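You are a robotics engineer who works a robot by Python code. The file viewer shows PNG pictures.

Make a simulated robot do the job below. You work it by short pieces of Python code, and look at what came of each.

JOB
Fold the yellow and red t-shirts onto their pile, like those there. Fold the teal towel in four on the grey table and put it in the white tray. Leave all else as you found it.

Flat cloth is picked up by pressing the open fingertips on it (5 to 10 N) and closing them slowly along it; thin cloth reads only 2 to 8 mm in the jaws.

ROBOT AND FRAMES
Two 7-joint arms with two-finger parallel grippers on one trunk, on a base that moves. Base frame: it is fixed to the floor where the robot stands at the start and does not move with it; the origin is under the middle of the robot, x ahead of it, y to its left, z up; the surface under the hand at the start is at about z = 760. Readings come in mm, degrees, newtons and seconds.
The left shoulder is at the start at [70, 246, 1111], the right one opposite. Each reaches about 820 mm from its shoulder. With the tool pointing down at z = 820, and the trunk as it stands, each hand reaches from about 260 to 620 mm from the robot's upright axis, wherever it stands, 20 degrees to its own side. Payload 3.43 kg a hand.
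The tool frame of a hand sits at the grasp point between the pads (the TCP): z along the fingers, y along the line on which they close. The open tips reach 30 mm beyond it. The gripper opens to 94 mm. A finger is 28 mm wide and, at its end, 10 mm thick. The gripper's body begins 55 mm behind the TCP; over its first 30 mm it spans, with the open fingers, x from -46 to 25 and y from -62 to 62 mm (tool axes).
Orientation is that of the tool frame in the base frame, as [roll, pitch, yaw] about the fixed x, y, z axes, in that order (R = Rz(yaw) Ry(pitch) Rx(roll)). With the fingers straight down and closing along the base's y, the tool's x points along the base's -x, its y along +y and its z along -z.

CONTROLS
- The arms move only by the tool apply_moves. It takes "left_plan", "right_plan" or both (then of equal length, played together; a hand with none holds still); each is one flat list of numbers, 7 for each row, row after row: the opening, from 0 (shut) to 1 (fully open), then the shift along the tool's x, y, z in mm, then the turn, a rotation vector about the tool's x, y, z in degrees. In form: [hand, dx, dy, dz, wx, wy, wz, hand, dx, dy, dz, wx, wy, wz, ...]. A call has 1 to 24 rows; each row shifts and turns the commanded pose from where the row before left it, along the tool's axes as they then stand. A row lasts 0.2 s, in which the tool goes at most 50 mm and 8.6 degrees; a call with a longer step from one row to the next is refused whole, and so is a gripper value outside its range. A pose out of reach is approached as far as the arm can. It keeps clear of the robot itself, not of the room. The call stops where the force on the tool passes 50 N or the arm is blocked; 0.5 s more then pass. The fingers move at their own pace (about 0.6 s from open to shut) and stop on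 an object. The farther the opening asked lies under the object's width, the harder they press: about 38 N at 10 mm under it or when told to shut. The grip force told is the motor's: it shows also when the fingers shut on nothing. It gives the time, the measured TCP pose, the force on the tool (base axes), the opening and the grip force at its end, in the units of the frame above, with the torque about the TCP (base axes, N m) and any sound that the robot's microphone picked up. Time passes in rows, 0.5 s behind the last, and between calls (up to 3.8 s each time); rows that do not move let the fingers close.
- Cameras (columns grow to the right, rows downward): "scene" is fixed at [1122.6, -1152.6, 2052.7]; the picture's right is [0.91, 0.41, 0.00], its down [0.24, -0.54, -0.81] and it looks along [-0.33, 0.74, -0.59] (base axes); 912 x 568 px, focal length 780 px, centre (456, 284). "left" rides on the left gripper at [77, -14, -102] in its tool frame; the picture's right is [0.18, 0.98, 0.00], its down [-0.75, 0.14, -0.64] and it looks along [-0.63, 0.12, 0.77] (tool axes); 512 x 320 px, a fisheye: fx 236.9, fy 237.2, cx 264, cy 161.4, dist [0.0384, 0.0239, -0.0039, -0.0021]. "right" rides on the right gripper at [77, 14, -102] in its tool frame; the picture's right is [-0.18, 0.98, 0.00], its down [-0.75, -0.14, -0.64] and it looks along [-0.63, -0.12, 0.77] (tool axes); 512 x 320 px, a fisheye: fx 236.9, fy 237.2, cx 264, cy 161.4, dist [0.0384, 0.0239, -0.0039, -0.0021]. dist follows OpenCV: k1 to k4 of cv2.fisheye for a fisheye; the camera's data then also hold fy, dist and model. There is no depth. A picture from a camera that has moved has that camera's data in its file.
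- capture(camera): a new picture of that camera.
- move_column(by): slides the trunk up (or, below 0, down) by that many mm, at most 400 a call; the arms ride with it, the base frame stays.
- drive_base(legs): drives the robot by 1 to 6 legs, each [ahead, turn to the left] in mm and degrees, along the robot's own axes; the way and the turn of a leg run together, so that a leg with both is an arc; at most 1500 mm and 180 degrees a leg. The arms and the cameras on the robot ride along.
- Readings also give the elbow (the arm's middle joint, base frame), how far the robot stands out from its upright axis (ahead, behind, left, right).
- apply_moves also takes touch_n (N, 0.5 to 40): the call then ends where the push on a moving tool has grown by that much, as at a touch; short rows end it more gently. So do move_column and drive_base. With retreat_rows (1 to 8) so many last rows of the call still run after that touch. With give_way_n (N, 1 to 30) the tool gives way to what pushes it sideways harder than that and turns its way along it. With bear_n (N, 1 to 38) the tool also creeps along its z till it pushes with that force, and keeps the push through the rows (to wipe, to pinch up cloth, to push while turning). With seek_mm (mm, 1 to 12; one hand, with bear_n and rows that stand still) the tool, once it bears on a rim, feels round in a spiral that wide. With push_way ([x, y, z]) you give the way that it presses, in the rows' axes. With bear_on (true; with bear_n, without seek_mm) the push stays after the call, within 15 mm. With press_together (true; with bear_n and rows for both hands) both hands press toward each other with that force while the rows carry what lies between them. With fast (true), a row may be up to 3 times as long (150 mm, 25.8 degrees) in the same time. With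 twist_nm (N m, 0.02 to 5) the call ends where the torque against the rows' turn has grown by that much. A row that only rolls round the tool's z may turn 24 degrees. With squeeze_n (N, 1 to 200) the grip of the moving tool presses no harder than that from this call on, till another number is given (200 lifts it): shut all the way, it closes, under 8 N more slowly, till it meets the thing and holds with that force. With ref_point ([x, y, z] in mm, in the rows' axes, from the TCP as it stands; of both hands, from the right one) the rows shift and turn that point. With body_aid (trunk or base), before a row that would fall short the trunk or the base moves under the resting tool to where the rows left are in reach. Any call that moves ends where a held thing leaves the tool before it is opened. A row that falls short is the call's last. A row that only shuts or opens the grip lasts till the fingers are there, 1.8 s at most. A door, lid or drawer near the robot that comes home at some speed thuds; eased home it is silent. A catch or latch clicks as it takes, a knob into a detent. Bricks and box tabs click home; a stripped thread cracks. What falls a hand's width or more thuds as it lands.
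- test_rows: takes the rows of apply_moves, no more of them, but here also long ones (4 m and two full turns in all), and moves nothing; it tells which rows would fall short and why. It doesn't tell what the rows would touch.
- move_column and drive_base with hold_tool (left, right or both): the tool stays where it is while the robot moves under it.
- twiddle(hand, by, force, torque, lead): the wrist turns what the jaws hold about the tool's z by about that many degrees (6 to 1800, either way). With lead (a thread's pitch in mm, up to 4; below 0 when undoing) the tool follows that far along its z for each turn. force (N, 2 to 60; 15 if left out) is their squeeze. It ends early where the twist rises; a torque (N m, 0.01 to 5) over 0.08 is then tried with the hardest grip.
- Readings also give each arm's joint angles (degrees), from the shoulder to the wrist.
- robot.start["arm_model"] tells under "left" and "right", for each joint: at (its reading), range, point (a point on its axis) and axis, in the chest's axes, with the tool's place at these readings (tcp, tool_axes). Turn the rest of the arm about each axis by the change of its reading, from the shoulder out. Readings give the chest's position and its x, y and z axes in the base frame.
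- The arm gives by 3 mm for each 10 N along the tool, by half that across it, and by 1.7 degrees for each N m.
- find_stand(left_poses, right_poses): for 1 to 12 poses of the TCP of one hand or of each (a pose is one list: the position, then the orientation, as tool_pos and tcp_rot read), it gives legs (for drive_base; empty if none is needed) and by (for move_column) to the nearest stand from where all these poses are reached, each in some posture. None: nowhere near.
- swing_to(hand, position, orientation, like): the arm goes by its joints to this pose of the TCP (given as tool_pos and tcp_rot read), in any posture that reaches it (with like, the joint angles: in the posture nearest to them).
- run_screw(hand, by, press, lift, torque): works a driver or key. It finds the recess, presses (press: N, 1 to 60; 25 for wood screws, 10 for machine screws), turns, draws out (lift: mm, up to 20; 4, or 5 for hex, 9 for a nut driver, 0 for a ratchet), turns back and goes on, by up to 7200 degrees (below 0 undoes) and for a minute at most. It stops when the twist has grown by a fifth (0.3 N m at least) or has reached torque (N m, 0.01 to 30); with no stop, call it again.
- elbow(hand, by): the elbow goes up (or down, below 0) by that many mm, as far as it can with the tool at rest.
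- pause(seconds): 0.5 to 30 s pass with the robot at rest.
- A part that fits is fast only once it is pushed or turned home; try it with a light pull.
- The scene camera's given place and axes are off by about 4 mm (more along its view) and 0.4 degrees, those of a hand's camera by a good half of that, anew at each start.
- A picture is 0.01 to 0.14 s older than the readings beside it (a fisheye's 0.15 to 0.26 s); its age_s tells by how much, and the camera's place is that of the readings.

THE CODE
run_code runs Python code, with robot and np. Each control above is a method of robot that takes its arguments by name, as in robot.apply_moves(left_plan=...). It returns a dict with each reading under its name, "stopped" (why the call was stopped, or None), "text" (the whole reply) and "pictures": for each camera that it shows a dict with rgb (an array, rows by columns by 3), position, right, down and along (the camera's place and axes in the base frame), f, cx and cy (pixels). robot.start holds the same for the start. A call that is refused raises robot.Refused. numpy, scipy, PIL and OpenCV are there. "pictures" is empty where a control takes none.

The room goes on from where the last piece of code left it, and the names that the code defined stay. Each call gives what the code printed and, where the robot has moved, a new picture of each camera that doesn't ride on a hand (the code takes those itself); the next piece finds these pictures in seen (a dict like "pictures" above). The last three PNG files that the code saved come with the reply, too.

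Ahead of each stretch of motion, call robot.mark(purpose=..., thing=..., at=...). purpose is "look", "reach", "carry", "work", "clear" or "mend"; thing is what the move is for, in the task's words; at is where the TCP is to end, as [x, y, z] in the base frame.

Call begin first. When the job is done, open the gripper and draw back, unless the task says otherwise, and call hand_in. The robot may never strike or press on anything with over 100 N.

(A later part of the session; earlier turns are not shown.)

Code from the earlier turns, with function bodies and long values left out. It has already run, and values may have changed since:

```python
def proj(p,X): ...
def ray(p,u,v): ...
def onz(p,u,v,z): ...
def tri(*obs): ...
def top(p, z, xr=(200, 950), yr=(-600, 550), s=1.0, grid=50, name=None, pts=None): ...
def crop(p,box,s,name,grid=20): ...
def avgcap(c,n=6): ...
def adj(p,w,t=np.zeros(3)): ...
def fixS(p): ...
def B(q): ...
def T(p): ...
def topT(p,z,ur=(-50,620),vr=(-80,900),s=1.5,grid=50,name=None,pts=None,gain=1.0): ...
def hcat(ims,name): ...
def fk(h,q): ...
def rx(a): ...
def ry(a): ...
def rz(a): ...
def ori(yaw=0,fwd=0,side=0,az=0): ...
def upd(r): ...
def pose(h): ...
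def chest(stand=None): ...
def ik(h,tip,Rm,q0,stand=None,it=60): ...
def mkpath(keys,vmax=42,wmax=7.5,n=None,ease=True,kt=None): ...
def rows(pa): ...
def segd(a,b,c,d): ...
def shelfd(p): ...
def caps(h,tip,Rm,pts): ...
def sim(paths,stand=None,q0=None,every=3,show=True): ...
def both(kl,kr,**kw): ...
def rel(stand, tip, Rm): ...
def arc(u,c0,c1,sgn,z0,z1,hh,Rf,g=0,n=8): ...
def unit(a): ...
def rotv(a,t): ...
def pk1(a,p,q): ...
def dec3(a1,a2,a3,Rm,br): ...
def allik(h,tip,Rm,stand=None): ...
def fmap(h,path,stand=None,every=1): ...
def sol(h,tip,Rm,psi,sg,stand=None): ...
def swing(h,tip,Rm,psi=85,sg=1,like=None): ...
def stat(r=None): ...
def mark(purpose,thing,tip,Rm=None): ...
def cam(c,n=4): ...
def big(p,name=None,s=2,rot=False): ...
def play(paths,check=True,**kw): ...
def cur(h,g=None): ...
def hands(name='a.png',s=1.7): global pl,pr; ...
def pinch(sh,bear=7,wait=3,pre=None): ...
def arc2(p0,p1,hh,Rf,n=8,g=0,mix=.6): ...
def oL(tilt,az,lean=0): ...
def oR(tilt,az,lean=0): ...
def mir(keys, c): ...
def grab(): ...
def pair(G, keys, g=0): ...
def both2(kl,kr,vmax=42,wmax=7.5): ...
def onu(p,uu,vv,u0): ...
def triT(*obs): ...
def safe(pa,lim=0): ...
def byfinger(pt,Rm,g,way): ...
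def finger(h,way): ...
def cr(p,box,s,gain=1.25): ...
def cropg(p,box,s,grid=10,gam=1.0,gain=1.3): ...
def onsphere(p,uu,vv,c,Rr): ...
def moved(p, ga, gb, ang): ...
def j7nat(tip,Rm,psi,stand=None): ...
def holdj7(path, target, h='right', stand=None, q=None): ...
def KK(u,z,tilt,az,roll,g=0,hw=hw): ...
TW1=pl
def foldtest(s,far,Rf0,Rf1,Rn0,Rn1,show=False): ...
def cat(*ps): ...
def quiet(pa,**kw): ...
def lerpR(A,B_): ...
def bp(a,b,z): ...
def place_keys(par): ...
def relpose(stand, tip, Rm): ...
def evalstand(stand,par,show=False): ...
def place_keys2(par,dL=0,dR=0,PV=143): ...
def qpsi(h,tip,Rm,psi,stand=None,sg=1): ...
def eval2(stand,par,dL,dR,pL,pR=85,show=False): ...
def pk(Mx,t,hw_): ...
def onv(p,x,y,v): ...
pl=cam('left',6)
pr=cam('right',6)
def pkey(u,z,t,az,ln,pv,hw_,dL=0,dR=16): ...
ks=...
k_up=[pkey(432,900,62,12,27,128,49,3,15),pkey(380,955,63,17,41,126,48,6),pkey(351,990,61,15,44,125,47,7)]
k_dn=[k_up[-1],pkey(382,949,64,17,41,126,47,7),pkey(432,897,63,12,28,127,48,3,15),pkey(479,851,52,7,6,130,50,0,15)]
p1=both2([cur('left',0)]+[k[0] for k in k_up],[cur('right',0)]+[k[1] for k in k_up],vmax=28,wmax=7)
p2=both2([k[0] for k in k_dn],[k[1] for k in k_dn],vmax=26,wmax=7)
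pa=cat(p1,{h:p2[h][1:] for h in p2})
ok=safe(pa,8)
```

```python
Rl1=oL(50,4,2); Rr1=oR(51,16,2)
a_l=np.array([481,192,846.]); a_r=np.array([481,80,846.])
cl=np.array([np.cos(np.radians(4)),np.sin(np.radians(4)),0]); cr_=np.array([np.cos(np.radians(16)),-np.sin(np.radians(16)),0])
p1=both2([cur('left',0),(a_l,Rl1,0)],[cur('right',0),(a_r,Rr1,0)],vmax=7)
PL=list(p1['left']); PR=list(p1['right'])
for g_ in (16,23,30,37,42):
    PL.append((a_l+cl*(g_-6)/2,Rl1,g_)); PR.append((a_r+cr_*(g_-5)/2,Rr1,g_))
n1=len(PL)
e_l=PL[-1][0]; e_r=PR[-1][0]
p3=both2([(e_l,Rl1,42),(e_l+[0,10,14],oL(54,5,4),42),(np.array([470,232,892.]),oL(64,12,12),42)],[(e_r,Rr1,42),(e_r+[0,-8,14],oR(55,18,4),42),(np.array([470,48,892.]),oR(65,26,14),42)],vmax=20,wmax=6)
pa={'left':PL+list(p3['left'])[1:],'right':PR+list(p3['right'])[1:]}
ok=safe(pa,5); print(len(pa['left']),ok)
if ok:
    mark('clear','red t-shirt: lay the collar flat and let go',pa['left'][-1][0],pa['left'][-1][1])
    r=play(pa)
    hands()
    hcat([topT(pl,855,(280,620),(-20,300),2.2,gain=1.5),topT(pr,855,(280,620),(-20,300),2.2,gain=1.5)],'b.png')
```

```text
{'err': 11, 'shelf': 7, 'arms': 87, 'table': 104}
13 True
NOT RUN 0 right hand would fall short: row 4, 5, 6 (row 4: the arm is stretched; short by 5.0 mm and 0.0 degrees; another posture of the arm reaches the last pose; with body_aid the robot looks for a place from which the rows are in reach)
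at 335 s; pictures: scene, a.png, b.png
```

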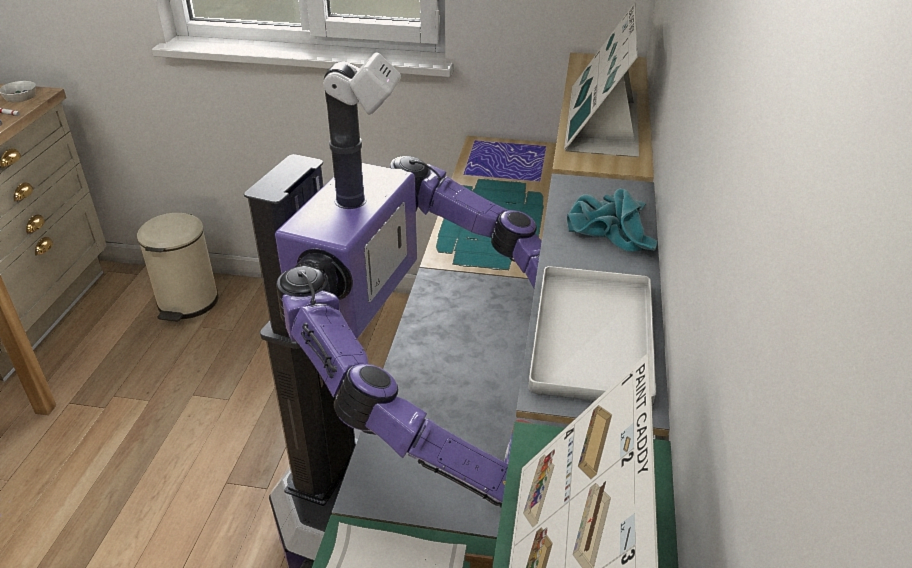

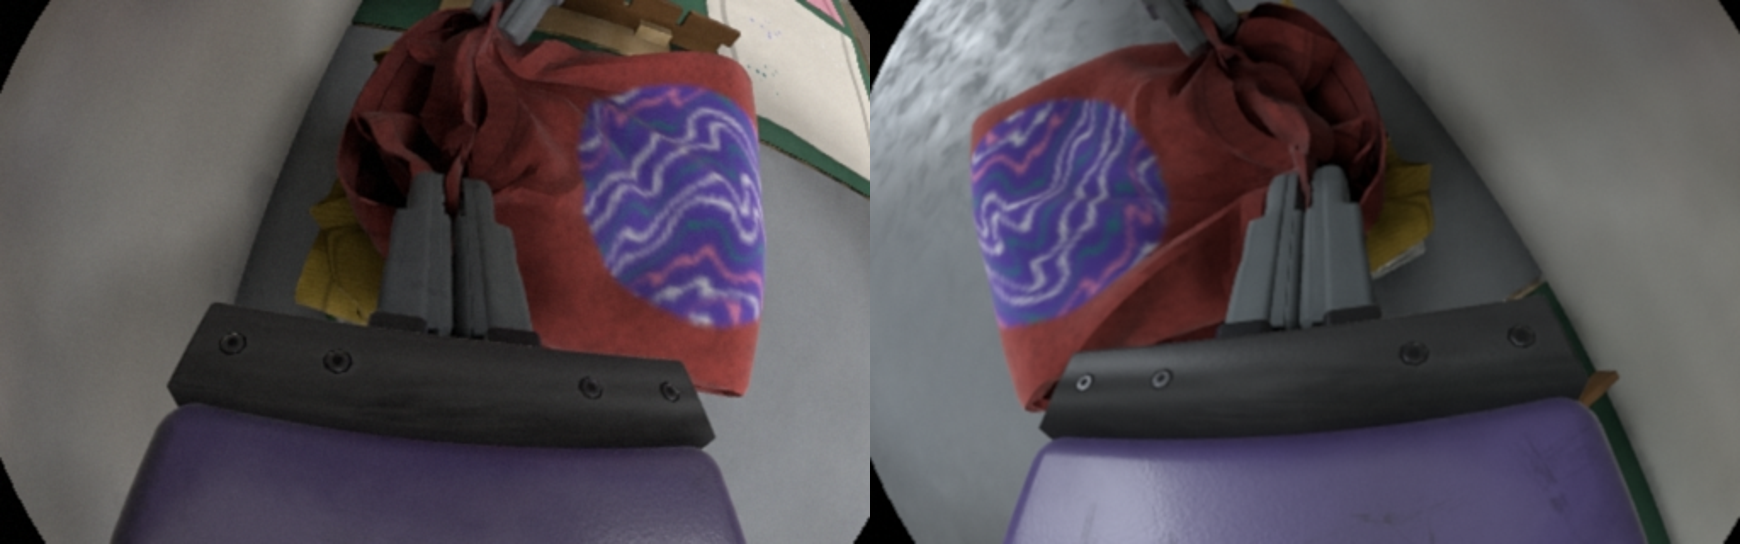

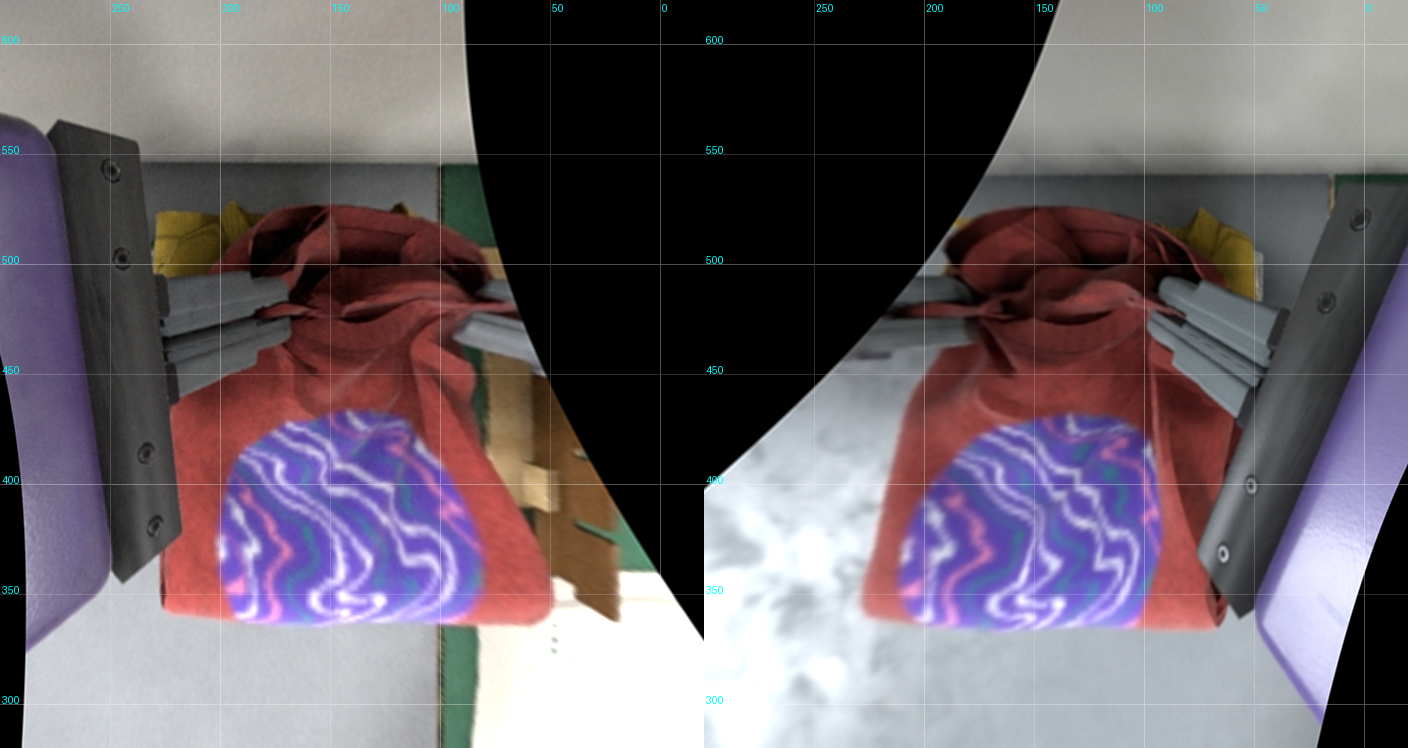

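```python
Rr1=oR(51,25,4); cr_=np.array([np.cos(np.radians(20)),-np.sin(np.radians(20)),0])
p1=both2([cur('left',0),(a_l,Rl1,0)],[cur('right',0),(a_r,Rr1,0)],vmax=7)
PL=list(p1['left']); PR=list(p1['right'])
for g_ in (16,23,30,37,42):
    PL.append((a_l+cl*(g_-6)/2,Rl1,g_)); PR.append((a_r+cr_*(g_-5)/2,Rr1,g_))
e_l=PL[-1][0]; e_r=PR[-1][0]
p3=both2([(e_l,Rl1,42),(e_l+[0,10,14],oL(54,5,4),42),(np.array([470,232,892.]),oL(64,12,12),42)],[(e_r,Rr1,42),(e_r+[-2,-8,14],oR(55,26,6),42),(np.array([470,48,892.]),oR(65,28,14),42)],vmax=20,wmax=6)
pa={'left':PL+list(p3['left'])[1:],'right':PR+list(p3['right'])[1:]}
ok=safe(pa,5); print(len(pa['left']),ok)
if ok:
    mark('clear','red t-shirt: lay the collar flat and let go',pa['left'][-1][0],pa['left'][-1][1])
    r=play(pa)
    hands()
    hcat([topT(pl,855,(280,620),(-20,300),2.2,gain=1.5),topT(pr,855,(280,620),(-20,300),2.2,gain=1.5)],'b.png')
```

```text
{'err': 0, 'shelf': 7, 'arms': 87, 'table': 104}
13 True
l tip [470.6 232.6 891.3] z [ 0.28 -0.86 -0.43] x [-0.09 -0.47  0.88] F [ 2.2  1.1 -0.4] w 41.7 g 0.0 q [ 77  20  88  81  68  20 -12] el [ 291.  731. 1042.]
r tip [470.9  48.3 891.9] z [ 0.51  0.75 -0.41] x [0.   0.48 0.88] F [-1.  -0.5  0.3] w 41.7 g 0.2 q [  82   54   79   53  147   76 -134] el [  51.  -17. 1076.]
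chest [-111.  490. 1108.] -11.6 t 338.5
at 338 s; pictures: scene, a.png, b.png
```

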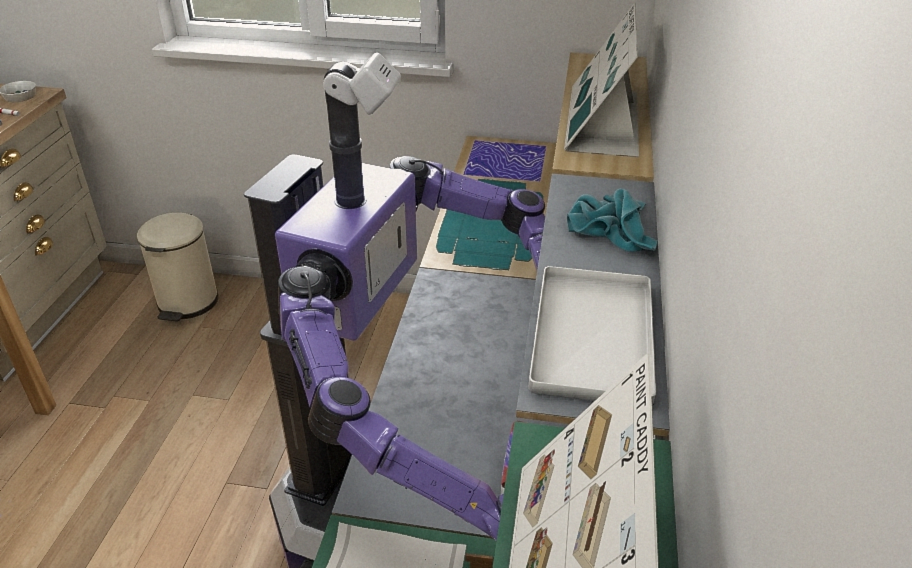

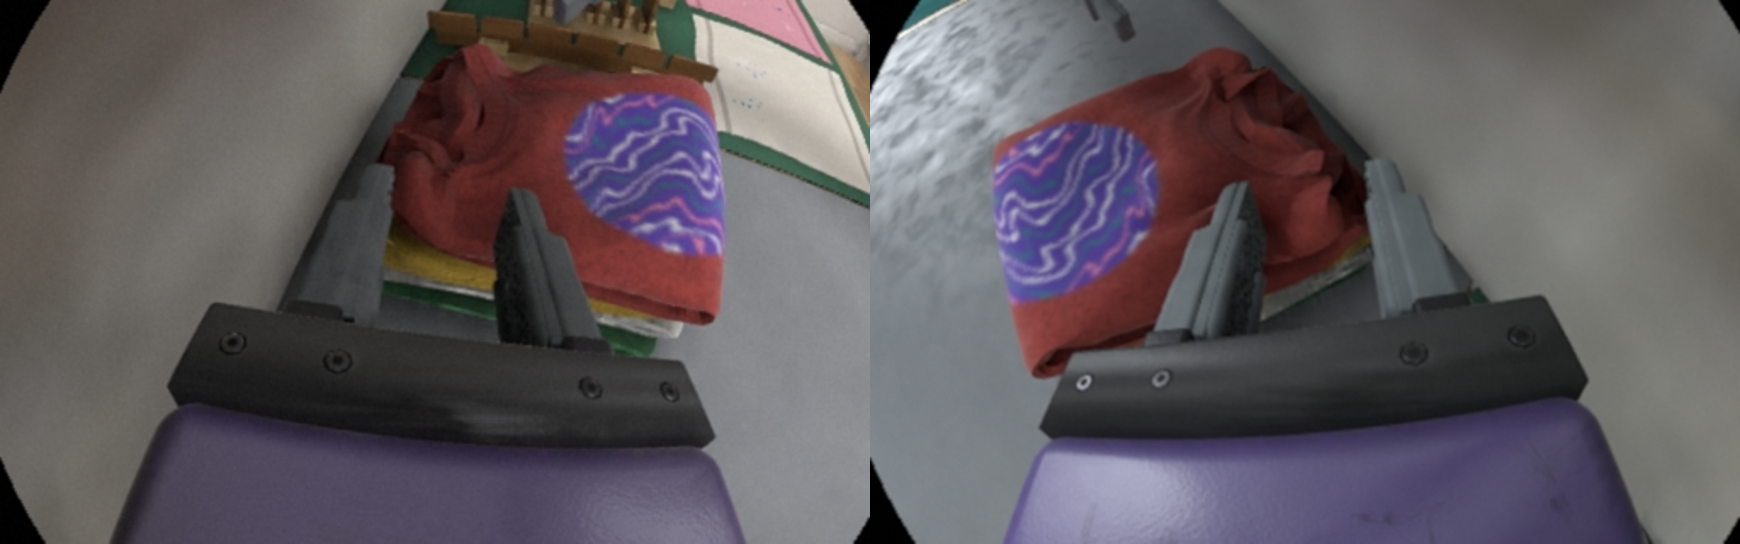

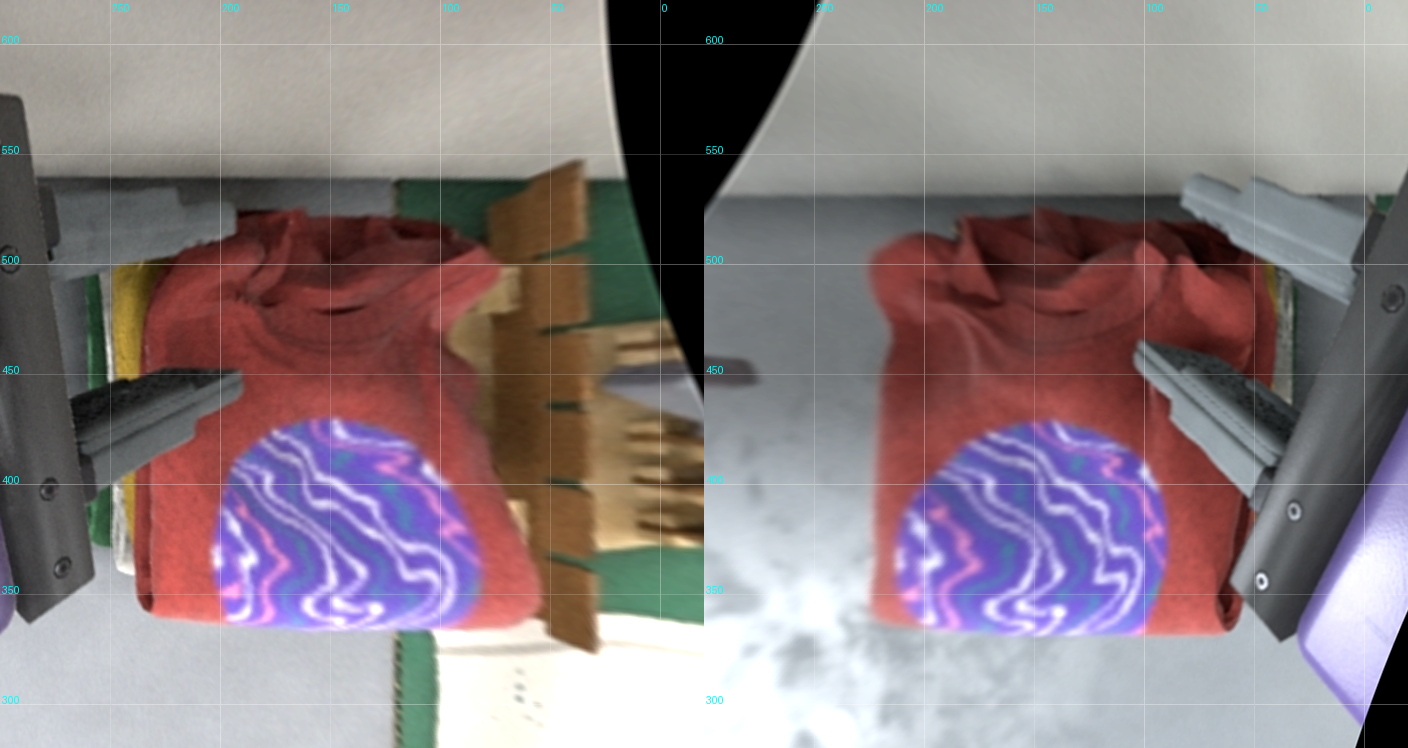

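```python
pl=cam('left',8); pr=cam('right',8)
hcat([cropg(pl,(205,10,345,170),6,20,gain=1.8),cropg(pr,(170,15,310,175),6,20,gain=1.8)],'b.png')
```

```text
at 338 s; pictures: b.png
```

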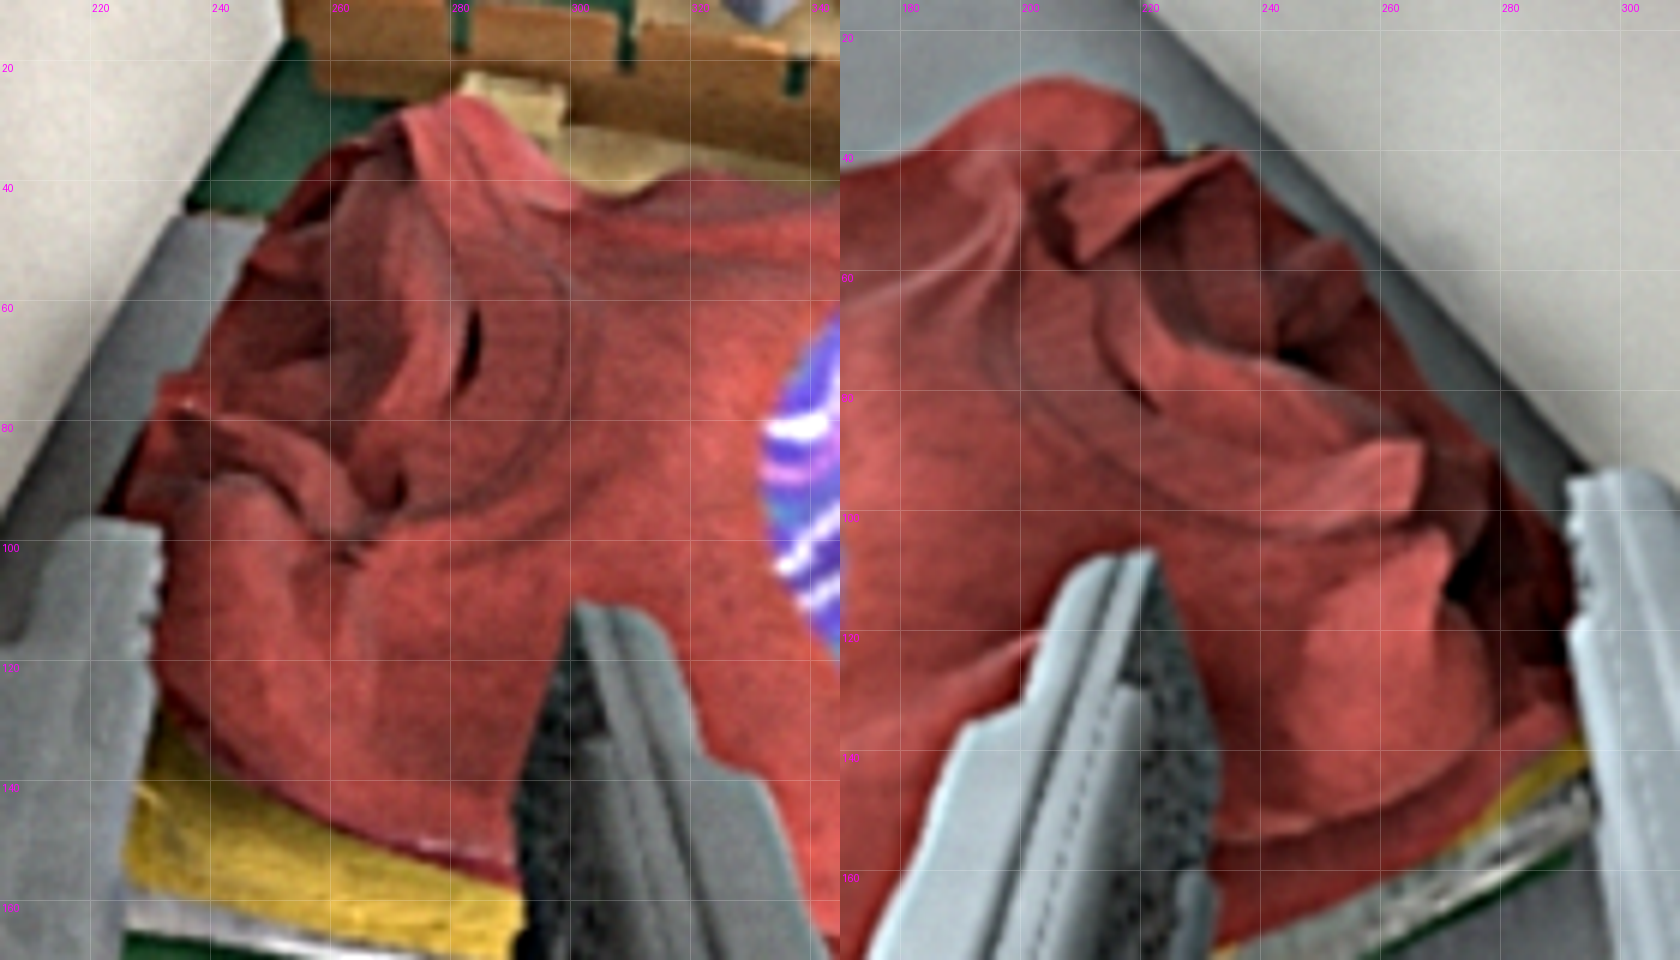

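```python
print('peak R',triT((pl,281,26),(pr,269,104)))
print('neck pt R',triT((pl,272,30),(pr,266,89)))
print('slit',triT((pl,283,68),(pr,218,77)))
print('neck pt L',triT((pl,232,73),(pr,235,40)))
print('print top',triT((pl,332,90),(pr,170,112)))
```

```text
peak R (array([498.5,  80.5, 860.4]), array([1.2, 1.2]))
neck pt R (array([504.7,  94.7, 862.8]), array([0.8, 0.8]))
slit (array([480.1, 140.5, 851.3]), array([0., 0.]))
neck pt L (array([518.1, 172.4, 864. ]), array([2.3, 2.3]))
print top (array([426. , 139.2, 833.9]), array([1.6, 1.6]))
at 338 s; pictures: none, as the robot has not moved
```

```python
Rl1=oL(51,6,0); Rr1=oR(51,24,2)
cl=np.array([np.cos(np.radians(6)),np.sin(np.radians(6)),0]); cr_=np.array([np.cos(np.radians(18)),-np.sin(np.radians(18)),0])
a_l=np.array([461,176,842.]); a_r=np.array([459,100,842.])
p1=both2([cur('left',42),(a_l+[0,16,24],oL(57,8,4),12),(a_l,Rl1,12)],[cur('right',42),(a_r+[0,-16,24],oR(57,26,6),12),(a_r,Rr1,12)],vmax=20,wmax=6)
PL=list(p1['left']); PR=list(p1['right'])
for g_ in (21,30,39,48,57,66):
    PL.append((a_l+cl*(g_-12)/2,Rl1,g_)); PR.append((a_r+cr_*(g_-12)/2,Rr1,g_))
PL.append(PL[-1]); PR.append(PR[-1])
e_l=PL[-1][0]; e_r=PR[-1][0]
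p3=both2([(e_l,Rl1,66),(e_l+[0,8,16],oL(55,7,3),66),(np.array([462,232,892.]),oL(64,12,12),60)],[(e_r,Rr1,66),(e_r+[-1,-8,16],oR(55,26,5),66),(np.array([462,50,892.]),oR(65,28,14),60)],vmax=22,wmax=6)
pa={'left':PL+list(p3['left'])[1:],'right':PR+list(p3['right'])[1:]}
ok=safe(pa,5); print(len(pa['left']),ok)
if ok:
    mark('work','red t-shirt: smooth the collar end',e_l,Rl1)
    n1=len(PL)
    r=play({h:pa[h][:n1] for h in pa})
    if r is not None:
        mark('clear','red t-shirt: lift off',pa['left'][-1][0],pa['left'][-1][1])
        r=play({h:pa[h][n1-1:] for h in pa})
    hands()
    hcat([topT(pl,850,(280,620),(-20,300),2.2,gain=1.5),topT(pr,850,(280,620),(-20,300),2.2,gain=1.5)],'b.png')
```

```text
{'err': 0, 'shelf': -4, 'arms': 64, 'table': 100}
18 False
at 338 s; pictures: none, as the robot has not moved
```

```python
q=sim(pa,every=1)
```

```text
0 l e0 q[ 77  20  88  81  68  20 -12] el[ 290  730 1042] sh7 | r e0 q[  82   54   79   53  147   76 -134] el[  52  -17 1076] sh24 | arms 174
 1 l e0 q[ 78  18  87  79  73  21 -15] el[ 291  720 1045] sh4 | r e0 q[  83   55   78   56  146   74 -131] el[  49  -19 1079] sh22 | arms 157
 2 l e0 q[ 78  14  87  74  82  24 -24] el[ 291  699 1047] sh2 | r e0 q[  85   55   75   60  143   72 -126] el[  47  -20 1084] sh20 | arms 128
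 3 l e0 q[ 77   8  88  65  91  30 -35] el[ 287  671 1041] sh7 | r e0 q[  87   54   73   61  140   70 -120] el[  53  -17 1088] sh21 | arms 94
 4 l e0 q[ 77   3  89  57  94  37 -42] el[ 281  646 1040] sh9 | r e0 q[  88   51   70   60  138   71 -116] el[  65  -10 1089] sh23 | arms 73
 5 l e0 q[ 76   0  89  52  96  40 -45] el[ 277  632 1039] sh11 | r e0 q[  88   50   69   59  136   71 -115] el[  71   -6 1089] sh25 | arms 64
 6 l e0 q[ 76   0  90  51  97  41 -47] el[ 276  629 1038] sh11 | r e0 q[  87   49   69   58  137   72 -116] el[  76   -3 1088] sh26 | arms 66
 7 l e0 q[ 76  -1  90  49  97  41 -49] el[ 275  627 1038] sh11 | r e0 q[  87   47   70   55  137   73 -116] el[  80    1 1087] sh26 | arms 68
 8 l e0 q[ 76  -2  91  48  98  42 -51] el[ 274  623 1037] sh11 | r e0 q[  87   46   70   53  137   74 -117] el[  85    4 1086] sh26 | arms 69
 9 l e0 q[ 76  -2  91  46  98  43 -52] el[ 272  620 1037] sh11 | r e0 q[  87   45   70   51  137   75 -118] el[  90    8 1084] sh26 | arms 71
10 l e0 q[ 75  -3  92  44  99  44 -54] el[ 271  617 1037] sh11 | r e0 q[  86   44   70   49  137   77 -119] el[  95   13 1082] sh25 | arms 73
11 l e0 q[ 75  -4  92  42 100  45 -56] el[ 269  613 1037] sh11 | r e0 q[  86   42   70   46  137   78 -120] el[ 100   17 1081] sh24 | arms 75
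12 l e0 q[ 75  -4  92  42 100  45 -56] el[ 269  613 1037] sh11 | r e0 q[  86   42   70   46  137   78 -120] el[ 100   17 1081] sh24 | arms 75
13 l e0 q[ 75  -1  92  47  99  41 -53] el[ 275  628 1036] sh10 | r e0 q[  86   44   71   49  138   76 -120] el[  92   10 1082] sh23 | arms 83
14 l e0 q[ 76   5  91  57  96  34 -46] el[ 283  656 1037] sh8 | r e0 q[  85   48   73   52  141   74 -122] el[  78   -1 1082] sh21 | arms 101
15 l e0 q[ 78  12  88  69  89  25 -33] el[ 290  691 1045] sh2 | r e0 q[  84   52   76   54  143   73 -127] el[  61  -12 1081] sh20 | arms 130
16 l e0 q[ 80  17  83  78  77  18 -15] el[ 294  718 1057] sh-4 | r e0 q[  83   55   78   56  145   73 -131] el[  47  -20 1079] sh22 | arms 157
17 l e0 q[80 20 83 83 65 17 -4] el[ 293  732 1055] sh-1 | r e0 q[  82   57   79   57  147   74 -133] el[  40  -23 1078] sh24 | arms 171
{'err': 0, 'shelf': -4, 'arms': 64, 'table': 100}
at 338 s; pictures: none, as the robot has not moved
```

```python
p3=both2([(e_l,Rl1,66),(e_l+[0,3,16],oL(55,6,2),66),(np.array([478,192,892.]),oL(63,6,6),60)],[(e_r,Rr1,66),(e_r+[-1,-8,16],oR(55,26,5),66),(np.array([470,58,892.]),oR(65,28,12),60)],vmax=22,wmax=6)
pa={'left':PL+list(p3['left'])[1:],'right':PR+list(p3['right'])[1:]}
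ok=safe(pa,1); print(len(pa['left']),ok)
if ok:
    mark('work','red t-shirt: smooth the collar end',e_l,Rl1)
    n1=len(PL)
    r=play({h:pa[h][:n1] for h in pa})
    if r is not None:
        mark('clear','red t-shirt: lift off',pa['left'][-1][0],pa['left'][-1][1])
        r=play({h:pa[h][n1-1:] for h in pa})
    hands()
    hcat([topT(pl,850,(280,620),(-20,300),2.2,gain=1.5),topT(pr,850,(280,620),(-20,300),2.2,gain=1.5)],'b.png')
```

```text
{'err': 0, 'shelf': 2, 'arms': 64, 'table': 100}
16 True
l tip [486.8 178.8 842.5] z [ 0.07 -0.78 -0.63] x [ 0.06 -0.62  0.78] F [ 0.6  1.3 -0.4] w 65.7 g 0.5 q [ 75  -4  94  41  99  45 -57] el [ 269.  613. 1035.]
r tip [484.3  92.1 842.1] z [ 0.34  0.7  -0.63] x [0.23 0.58 0.78] F [-2.7 -1.3  1.4] w 66.3 g 0.1 q [  85   42   70   46  136   78 -120] el [ 100.   18. 1079.]
chest [-111.  490. 1108.] -11.6 t 341.1
l tip [478.3 192.3 892.7] z [ 0.14 -0.88 -0.45] x [-0.04 -0.46  0.89] F [ 1.9  1.2 -1.5] w 59.7 g 0.0 q [ 73   9  97  63  97  32 -51] el [ 283.  677. 1026.]
r tip [470.   57.3 892. ] z [ 0.51  0.76 -0.41] x [0.03 0.46 0.89] F [-1.7 -1.1  0.1] w 60.3 g 0.1 q [  82   55   80   56  146   74 -131] el [  48.  -18. 1076.]
chest [-111.  490. 1108.] -11.6 t 342.7
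at 343 s; pictures: scene, a.png, b.png
```

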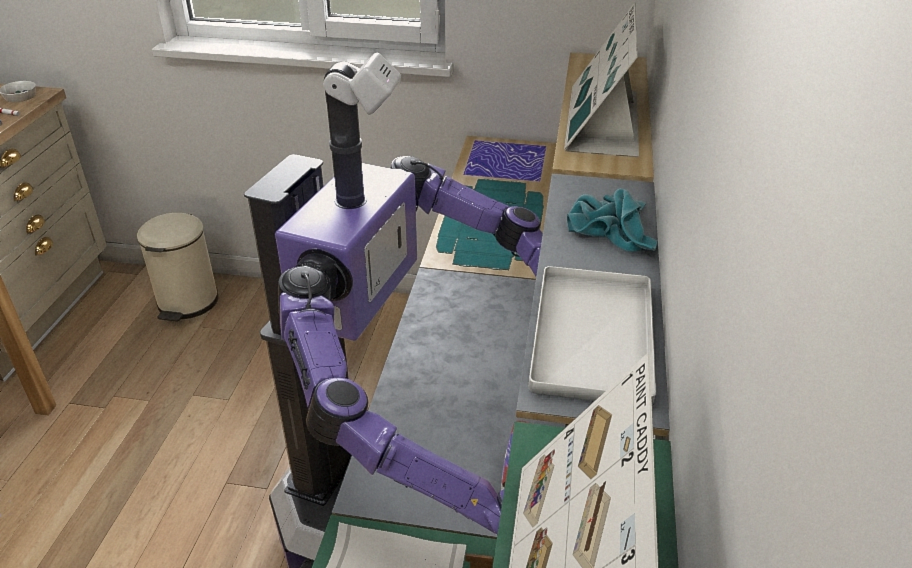

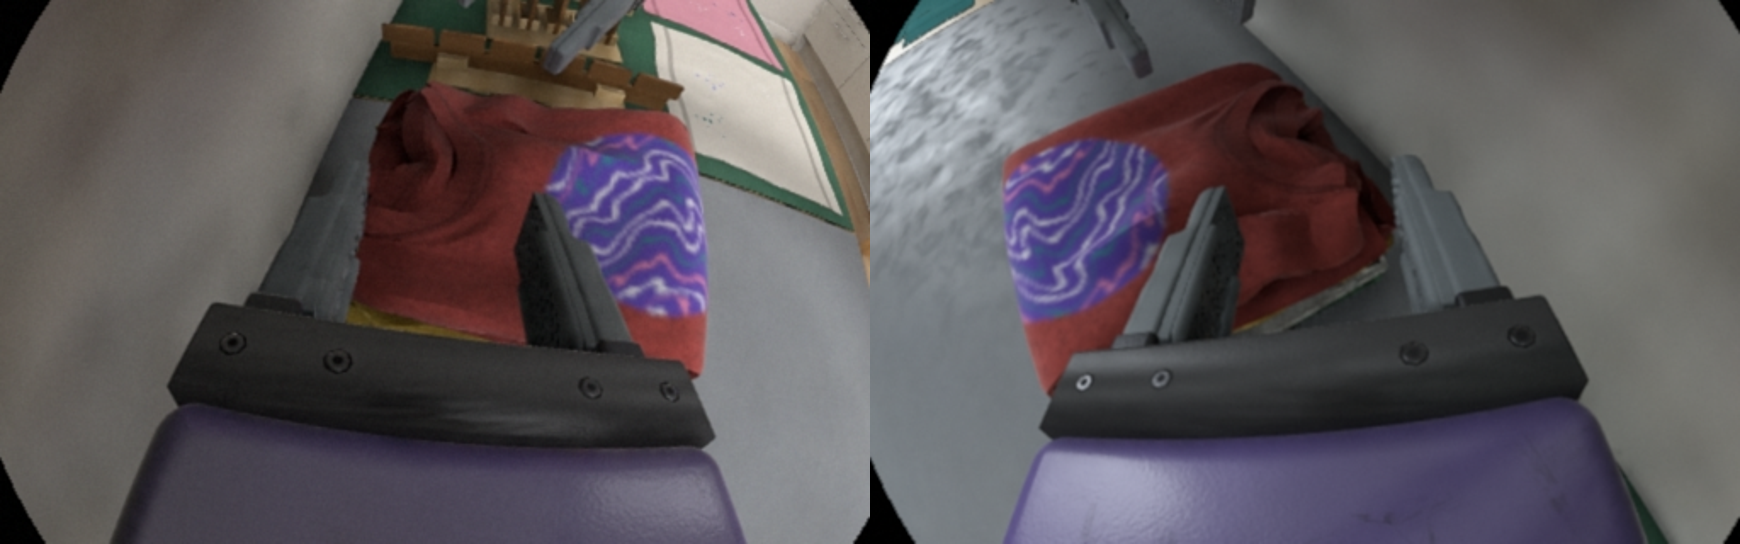

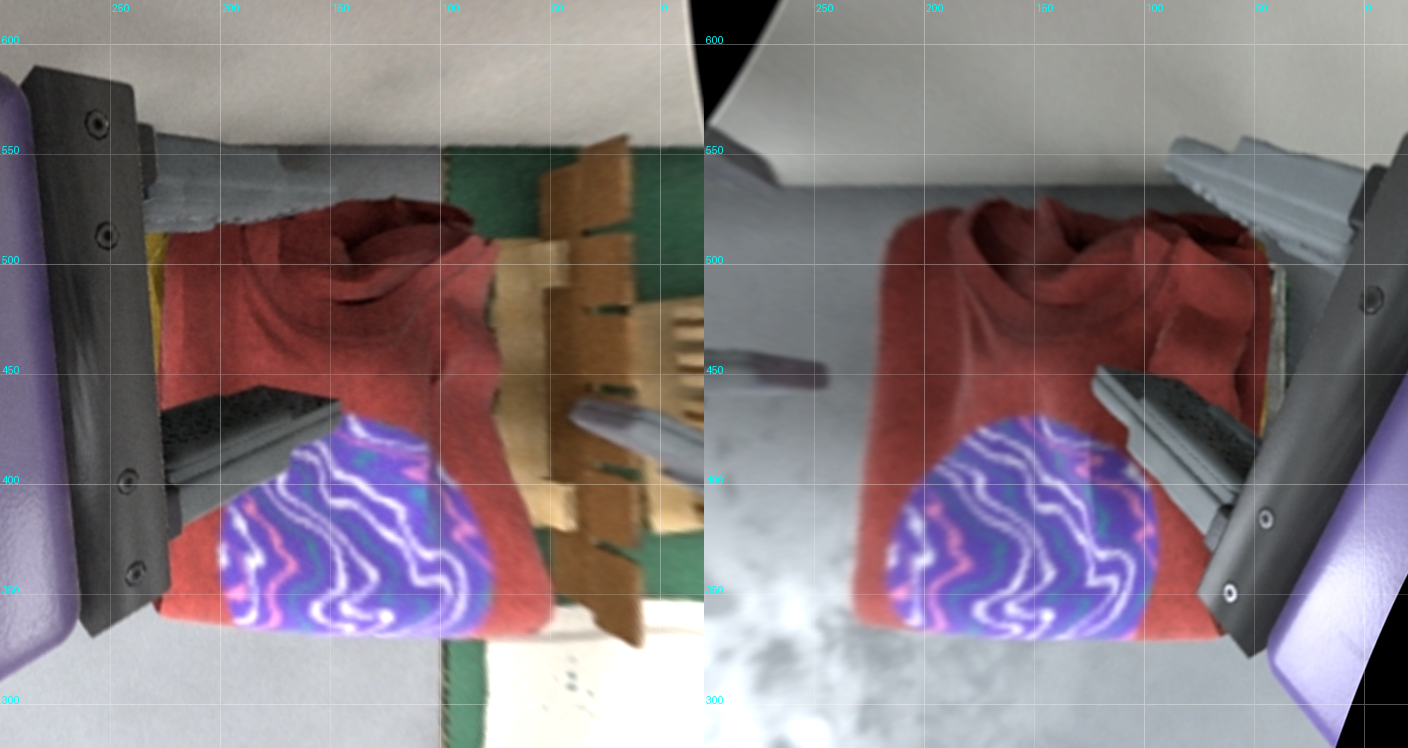

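```python
ps=cam('scene',16)
a_=cropg(ps,(558,178,668,262),10,10,gain=1.5)
a_.save('s.png')
cropg(TW1,(85,30,245,180),7,10,gain=1.6).save('b.png')
hcat([topT(TW1,1115,(360,620),(480,820),2.6,gain=1.6),topT(ps,1115,(360,620),(480,820),2.6,gain=1.5)],'c.png')
```

```text
at 343 s; pictures: s.png, b.png, c.png
```

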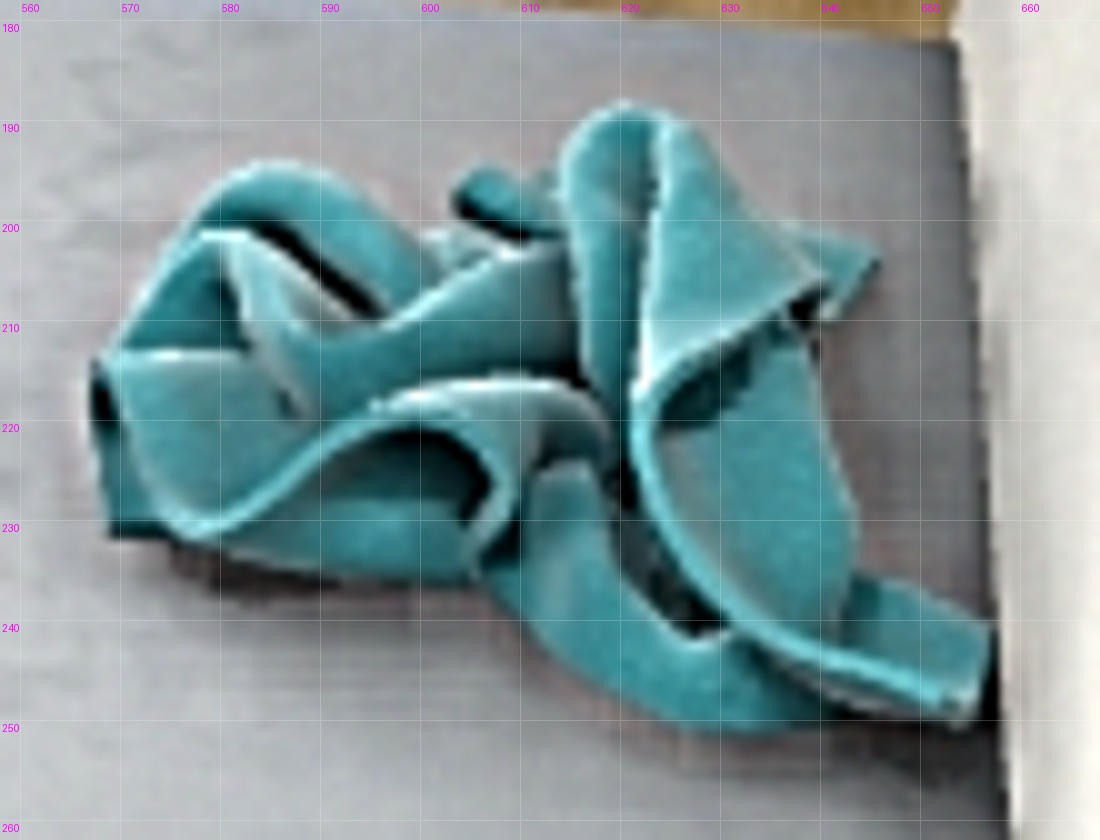

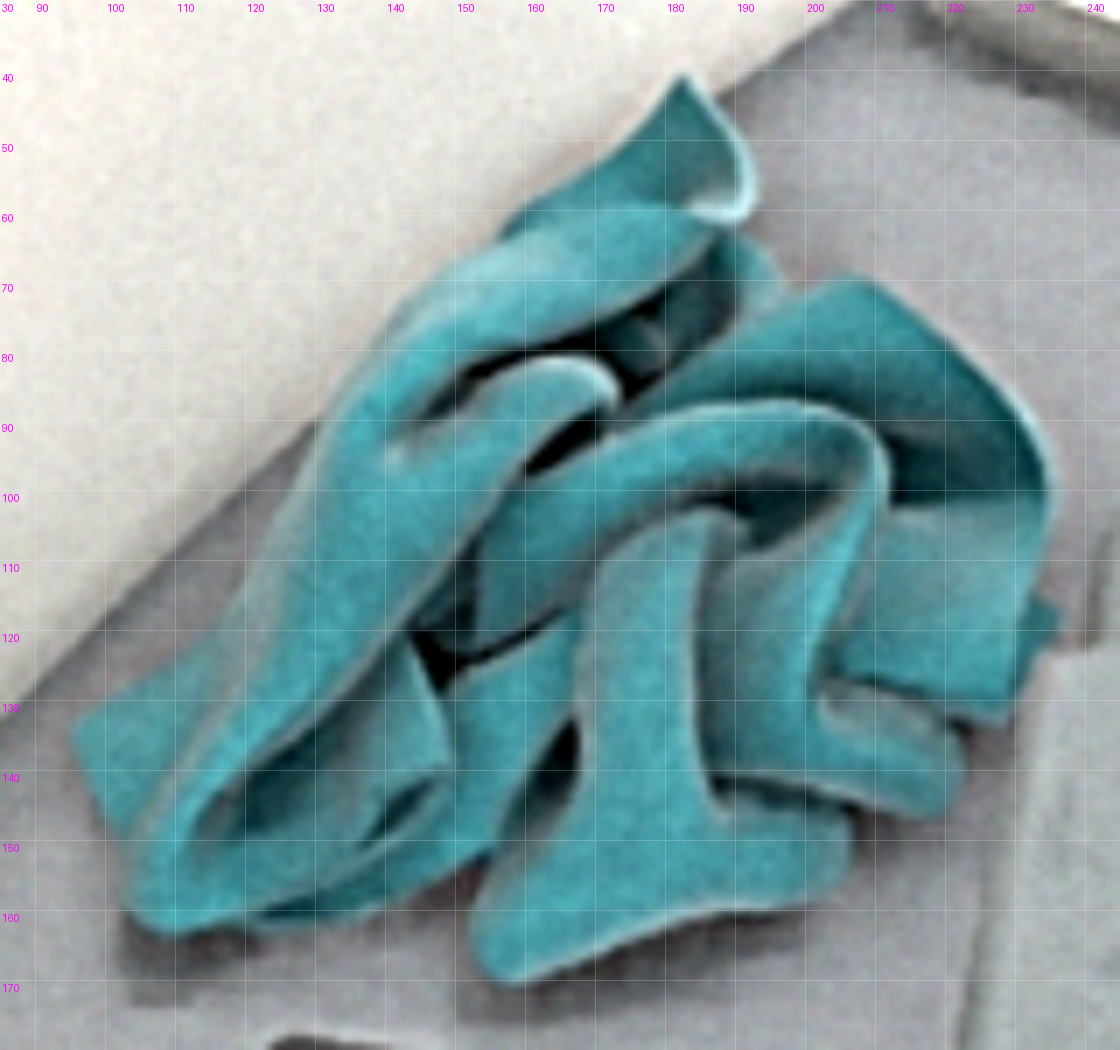

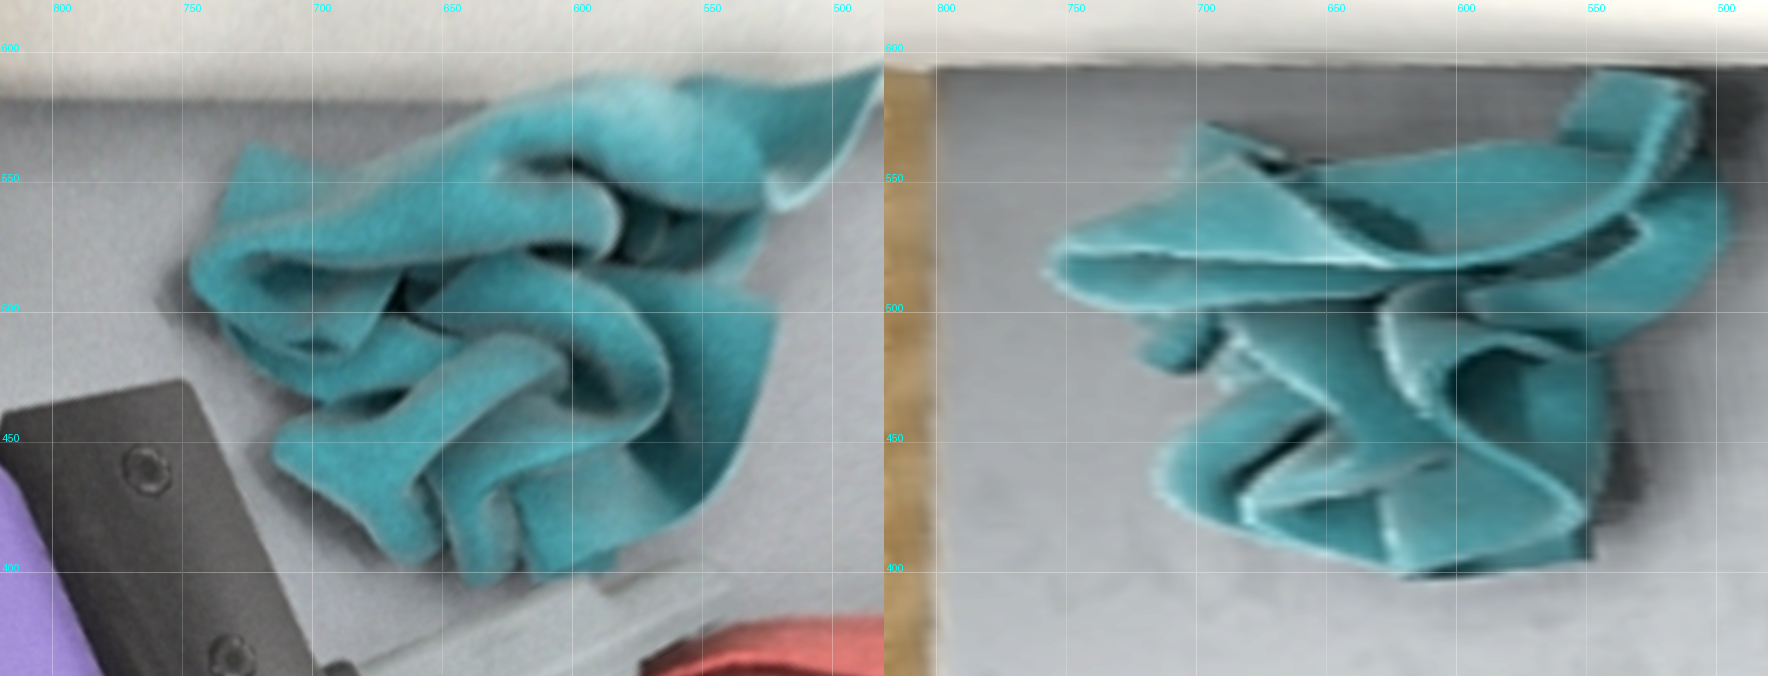

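```python
print(triT((TW1,182,41),(ps,654,250)),triT((TW1,95,134),(ps,645.5,204)),triT((TW1,236,118),(ps,568.5,231)))
mark('reach','teal towel',np.array([430,326,892.]),pose('left')[1])
r=upd(robot.drive_base(legs=[[-98,11.6]])); stat(r); print(r['stopped'])
hands()
```

```text
(array([ 583.9,  491.8, 1125.8]), array([0.5, 0.5])) (array([ 576.1,  721.4, 1100.8]), array([1.7, 1.7])) (array([ 405.2,  574.2, 1099.9]), array([1.6, 1.6]))
l tip [428.9 324.1 892.4] z [ 0.31 -0.84 -0.45] x [ 0.05 -0.46  0.89] F [ 1.4  1.7 -0.8] w 59.7 g 0.0 q [ 73   9  97  63  97  31 -51] el [ 142.  762. 1025.]
r tip [447.9 190.7 891.7] z [ 0.34  0.85 -0.41] x [-0.06  0.46  0.89] F [-1.2 -1.5  0. ] w 60.3 g 0.0 q [  82   54   80   55  146   75 -131] el [  51.   33. 1076.]
chest [-207.  498. 1108.] -0.1 t 344.6
None
at 345 s; pictures: scene, a.png
```

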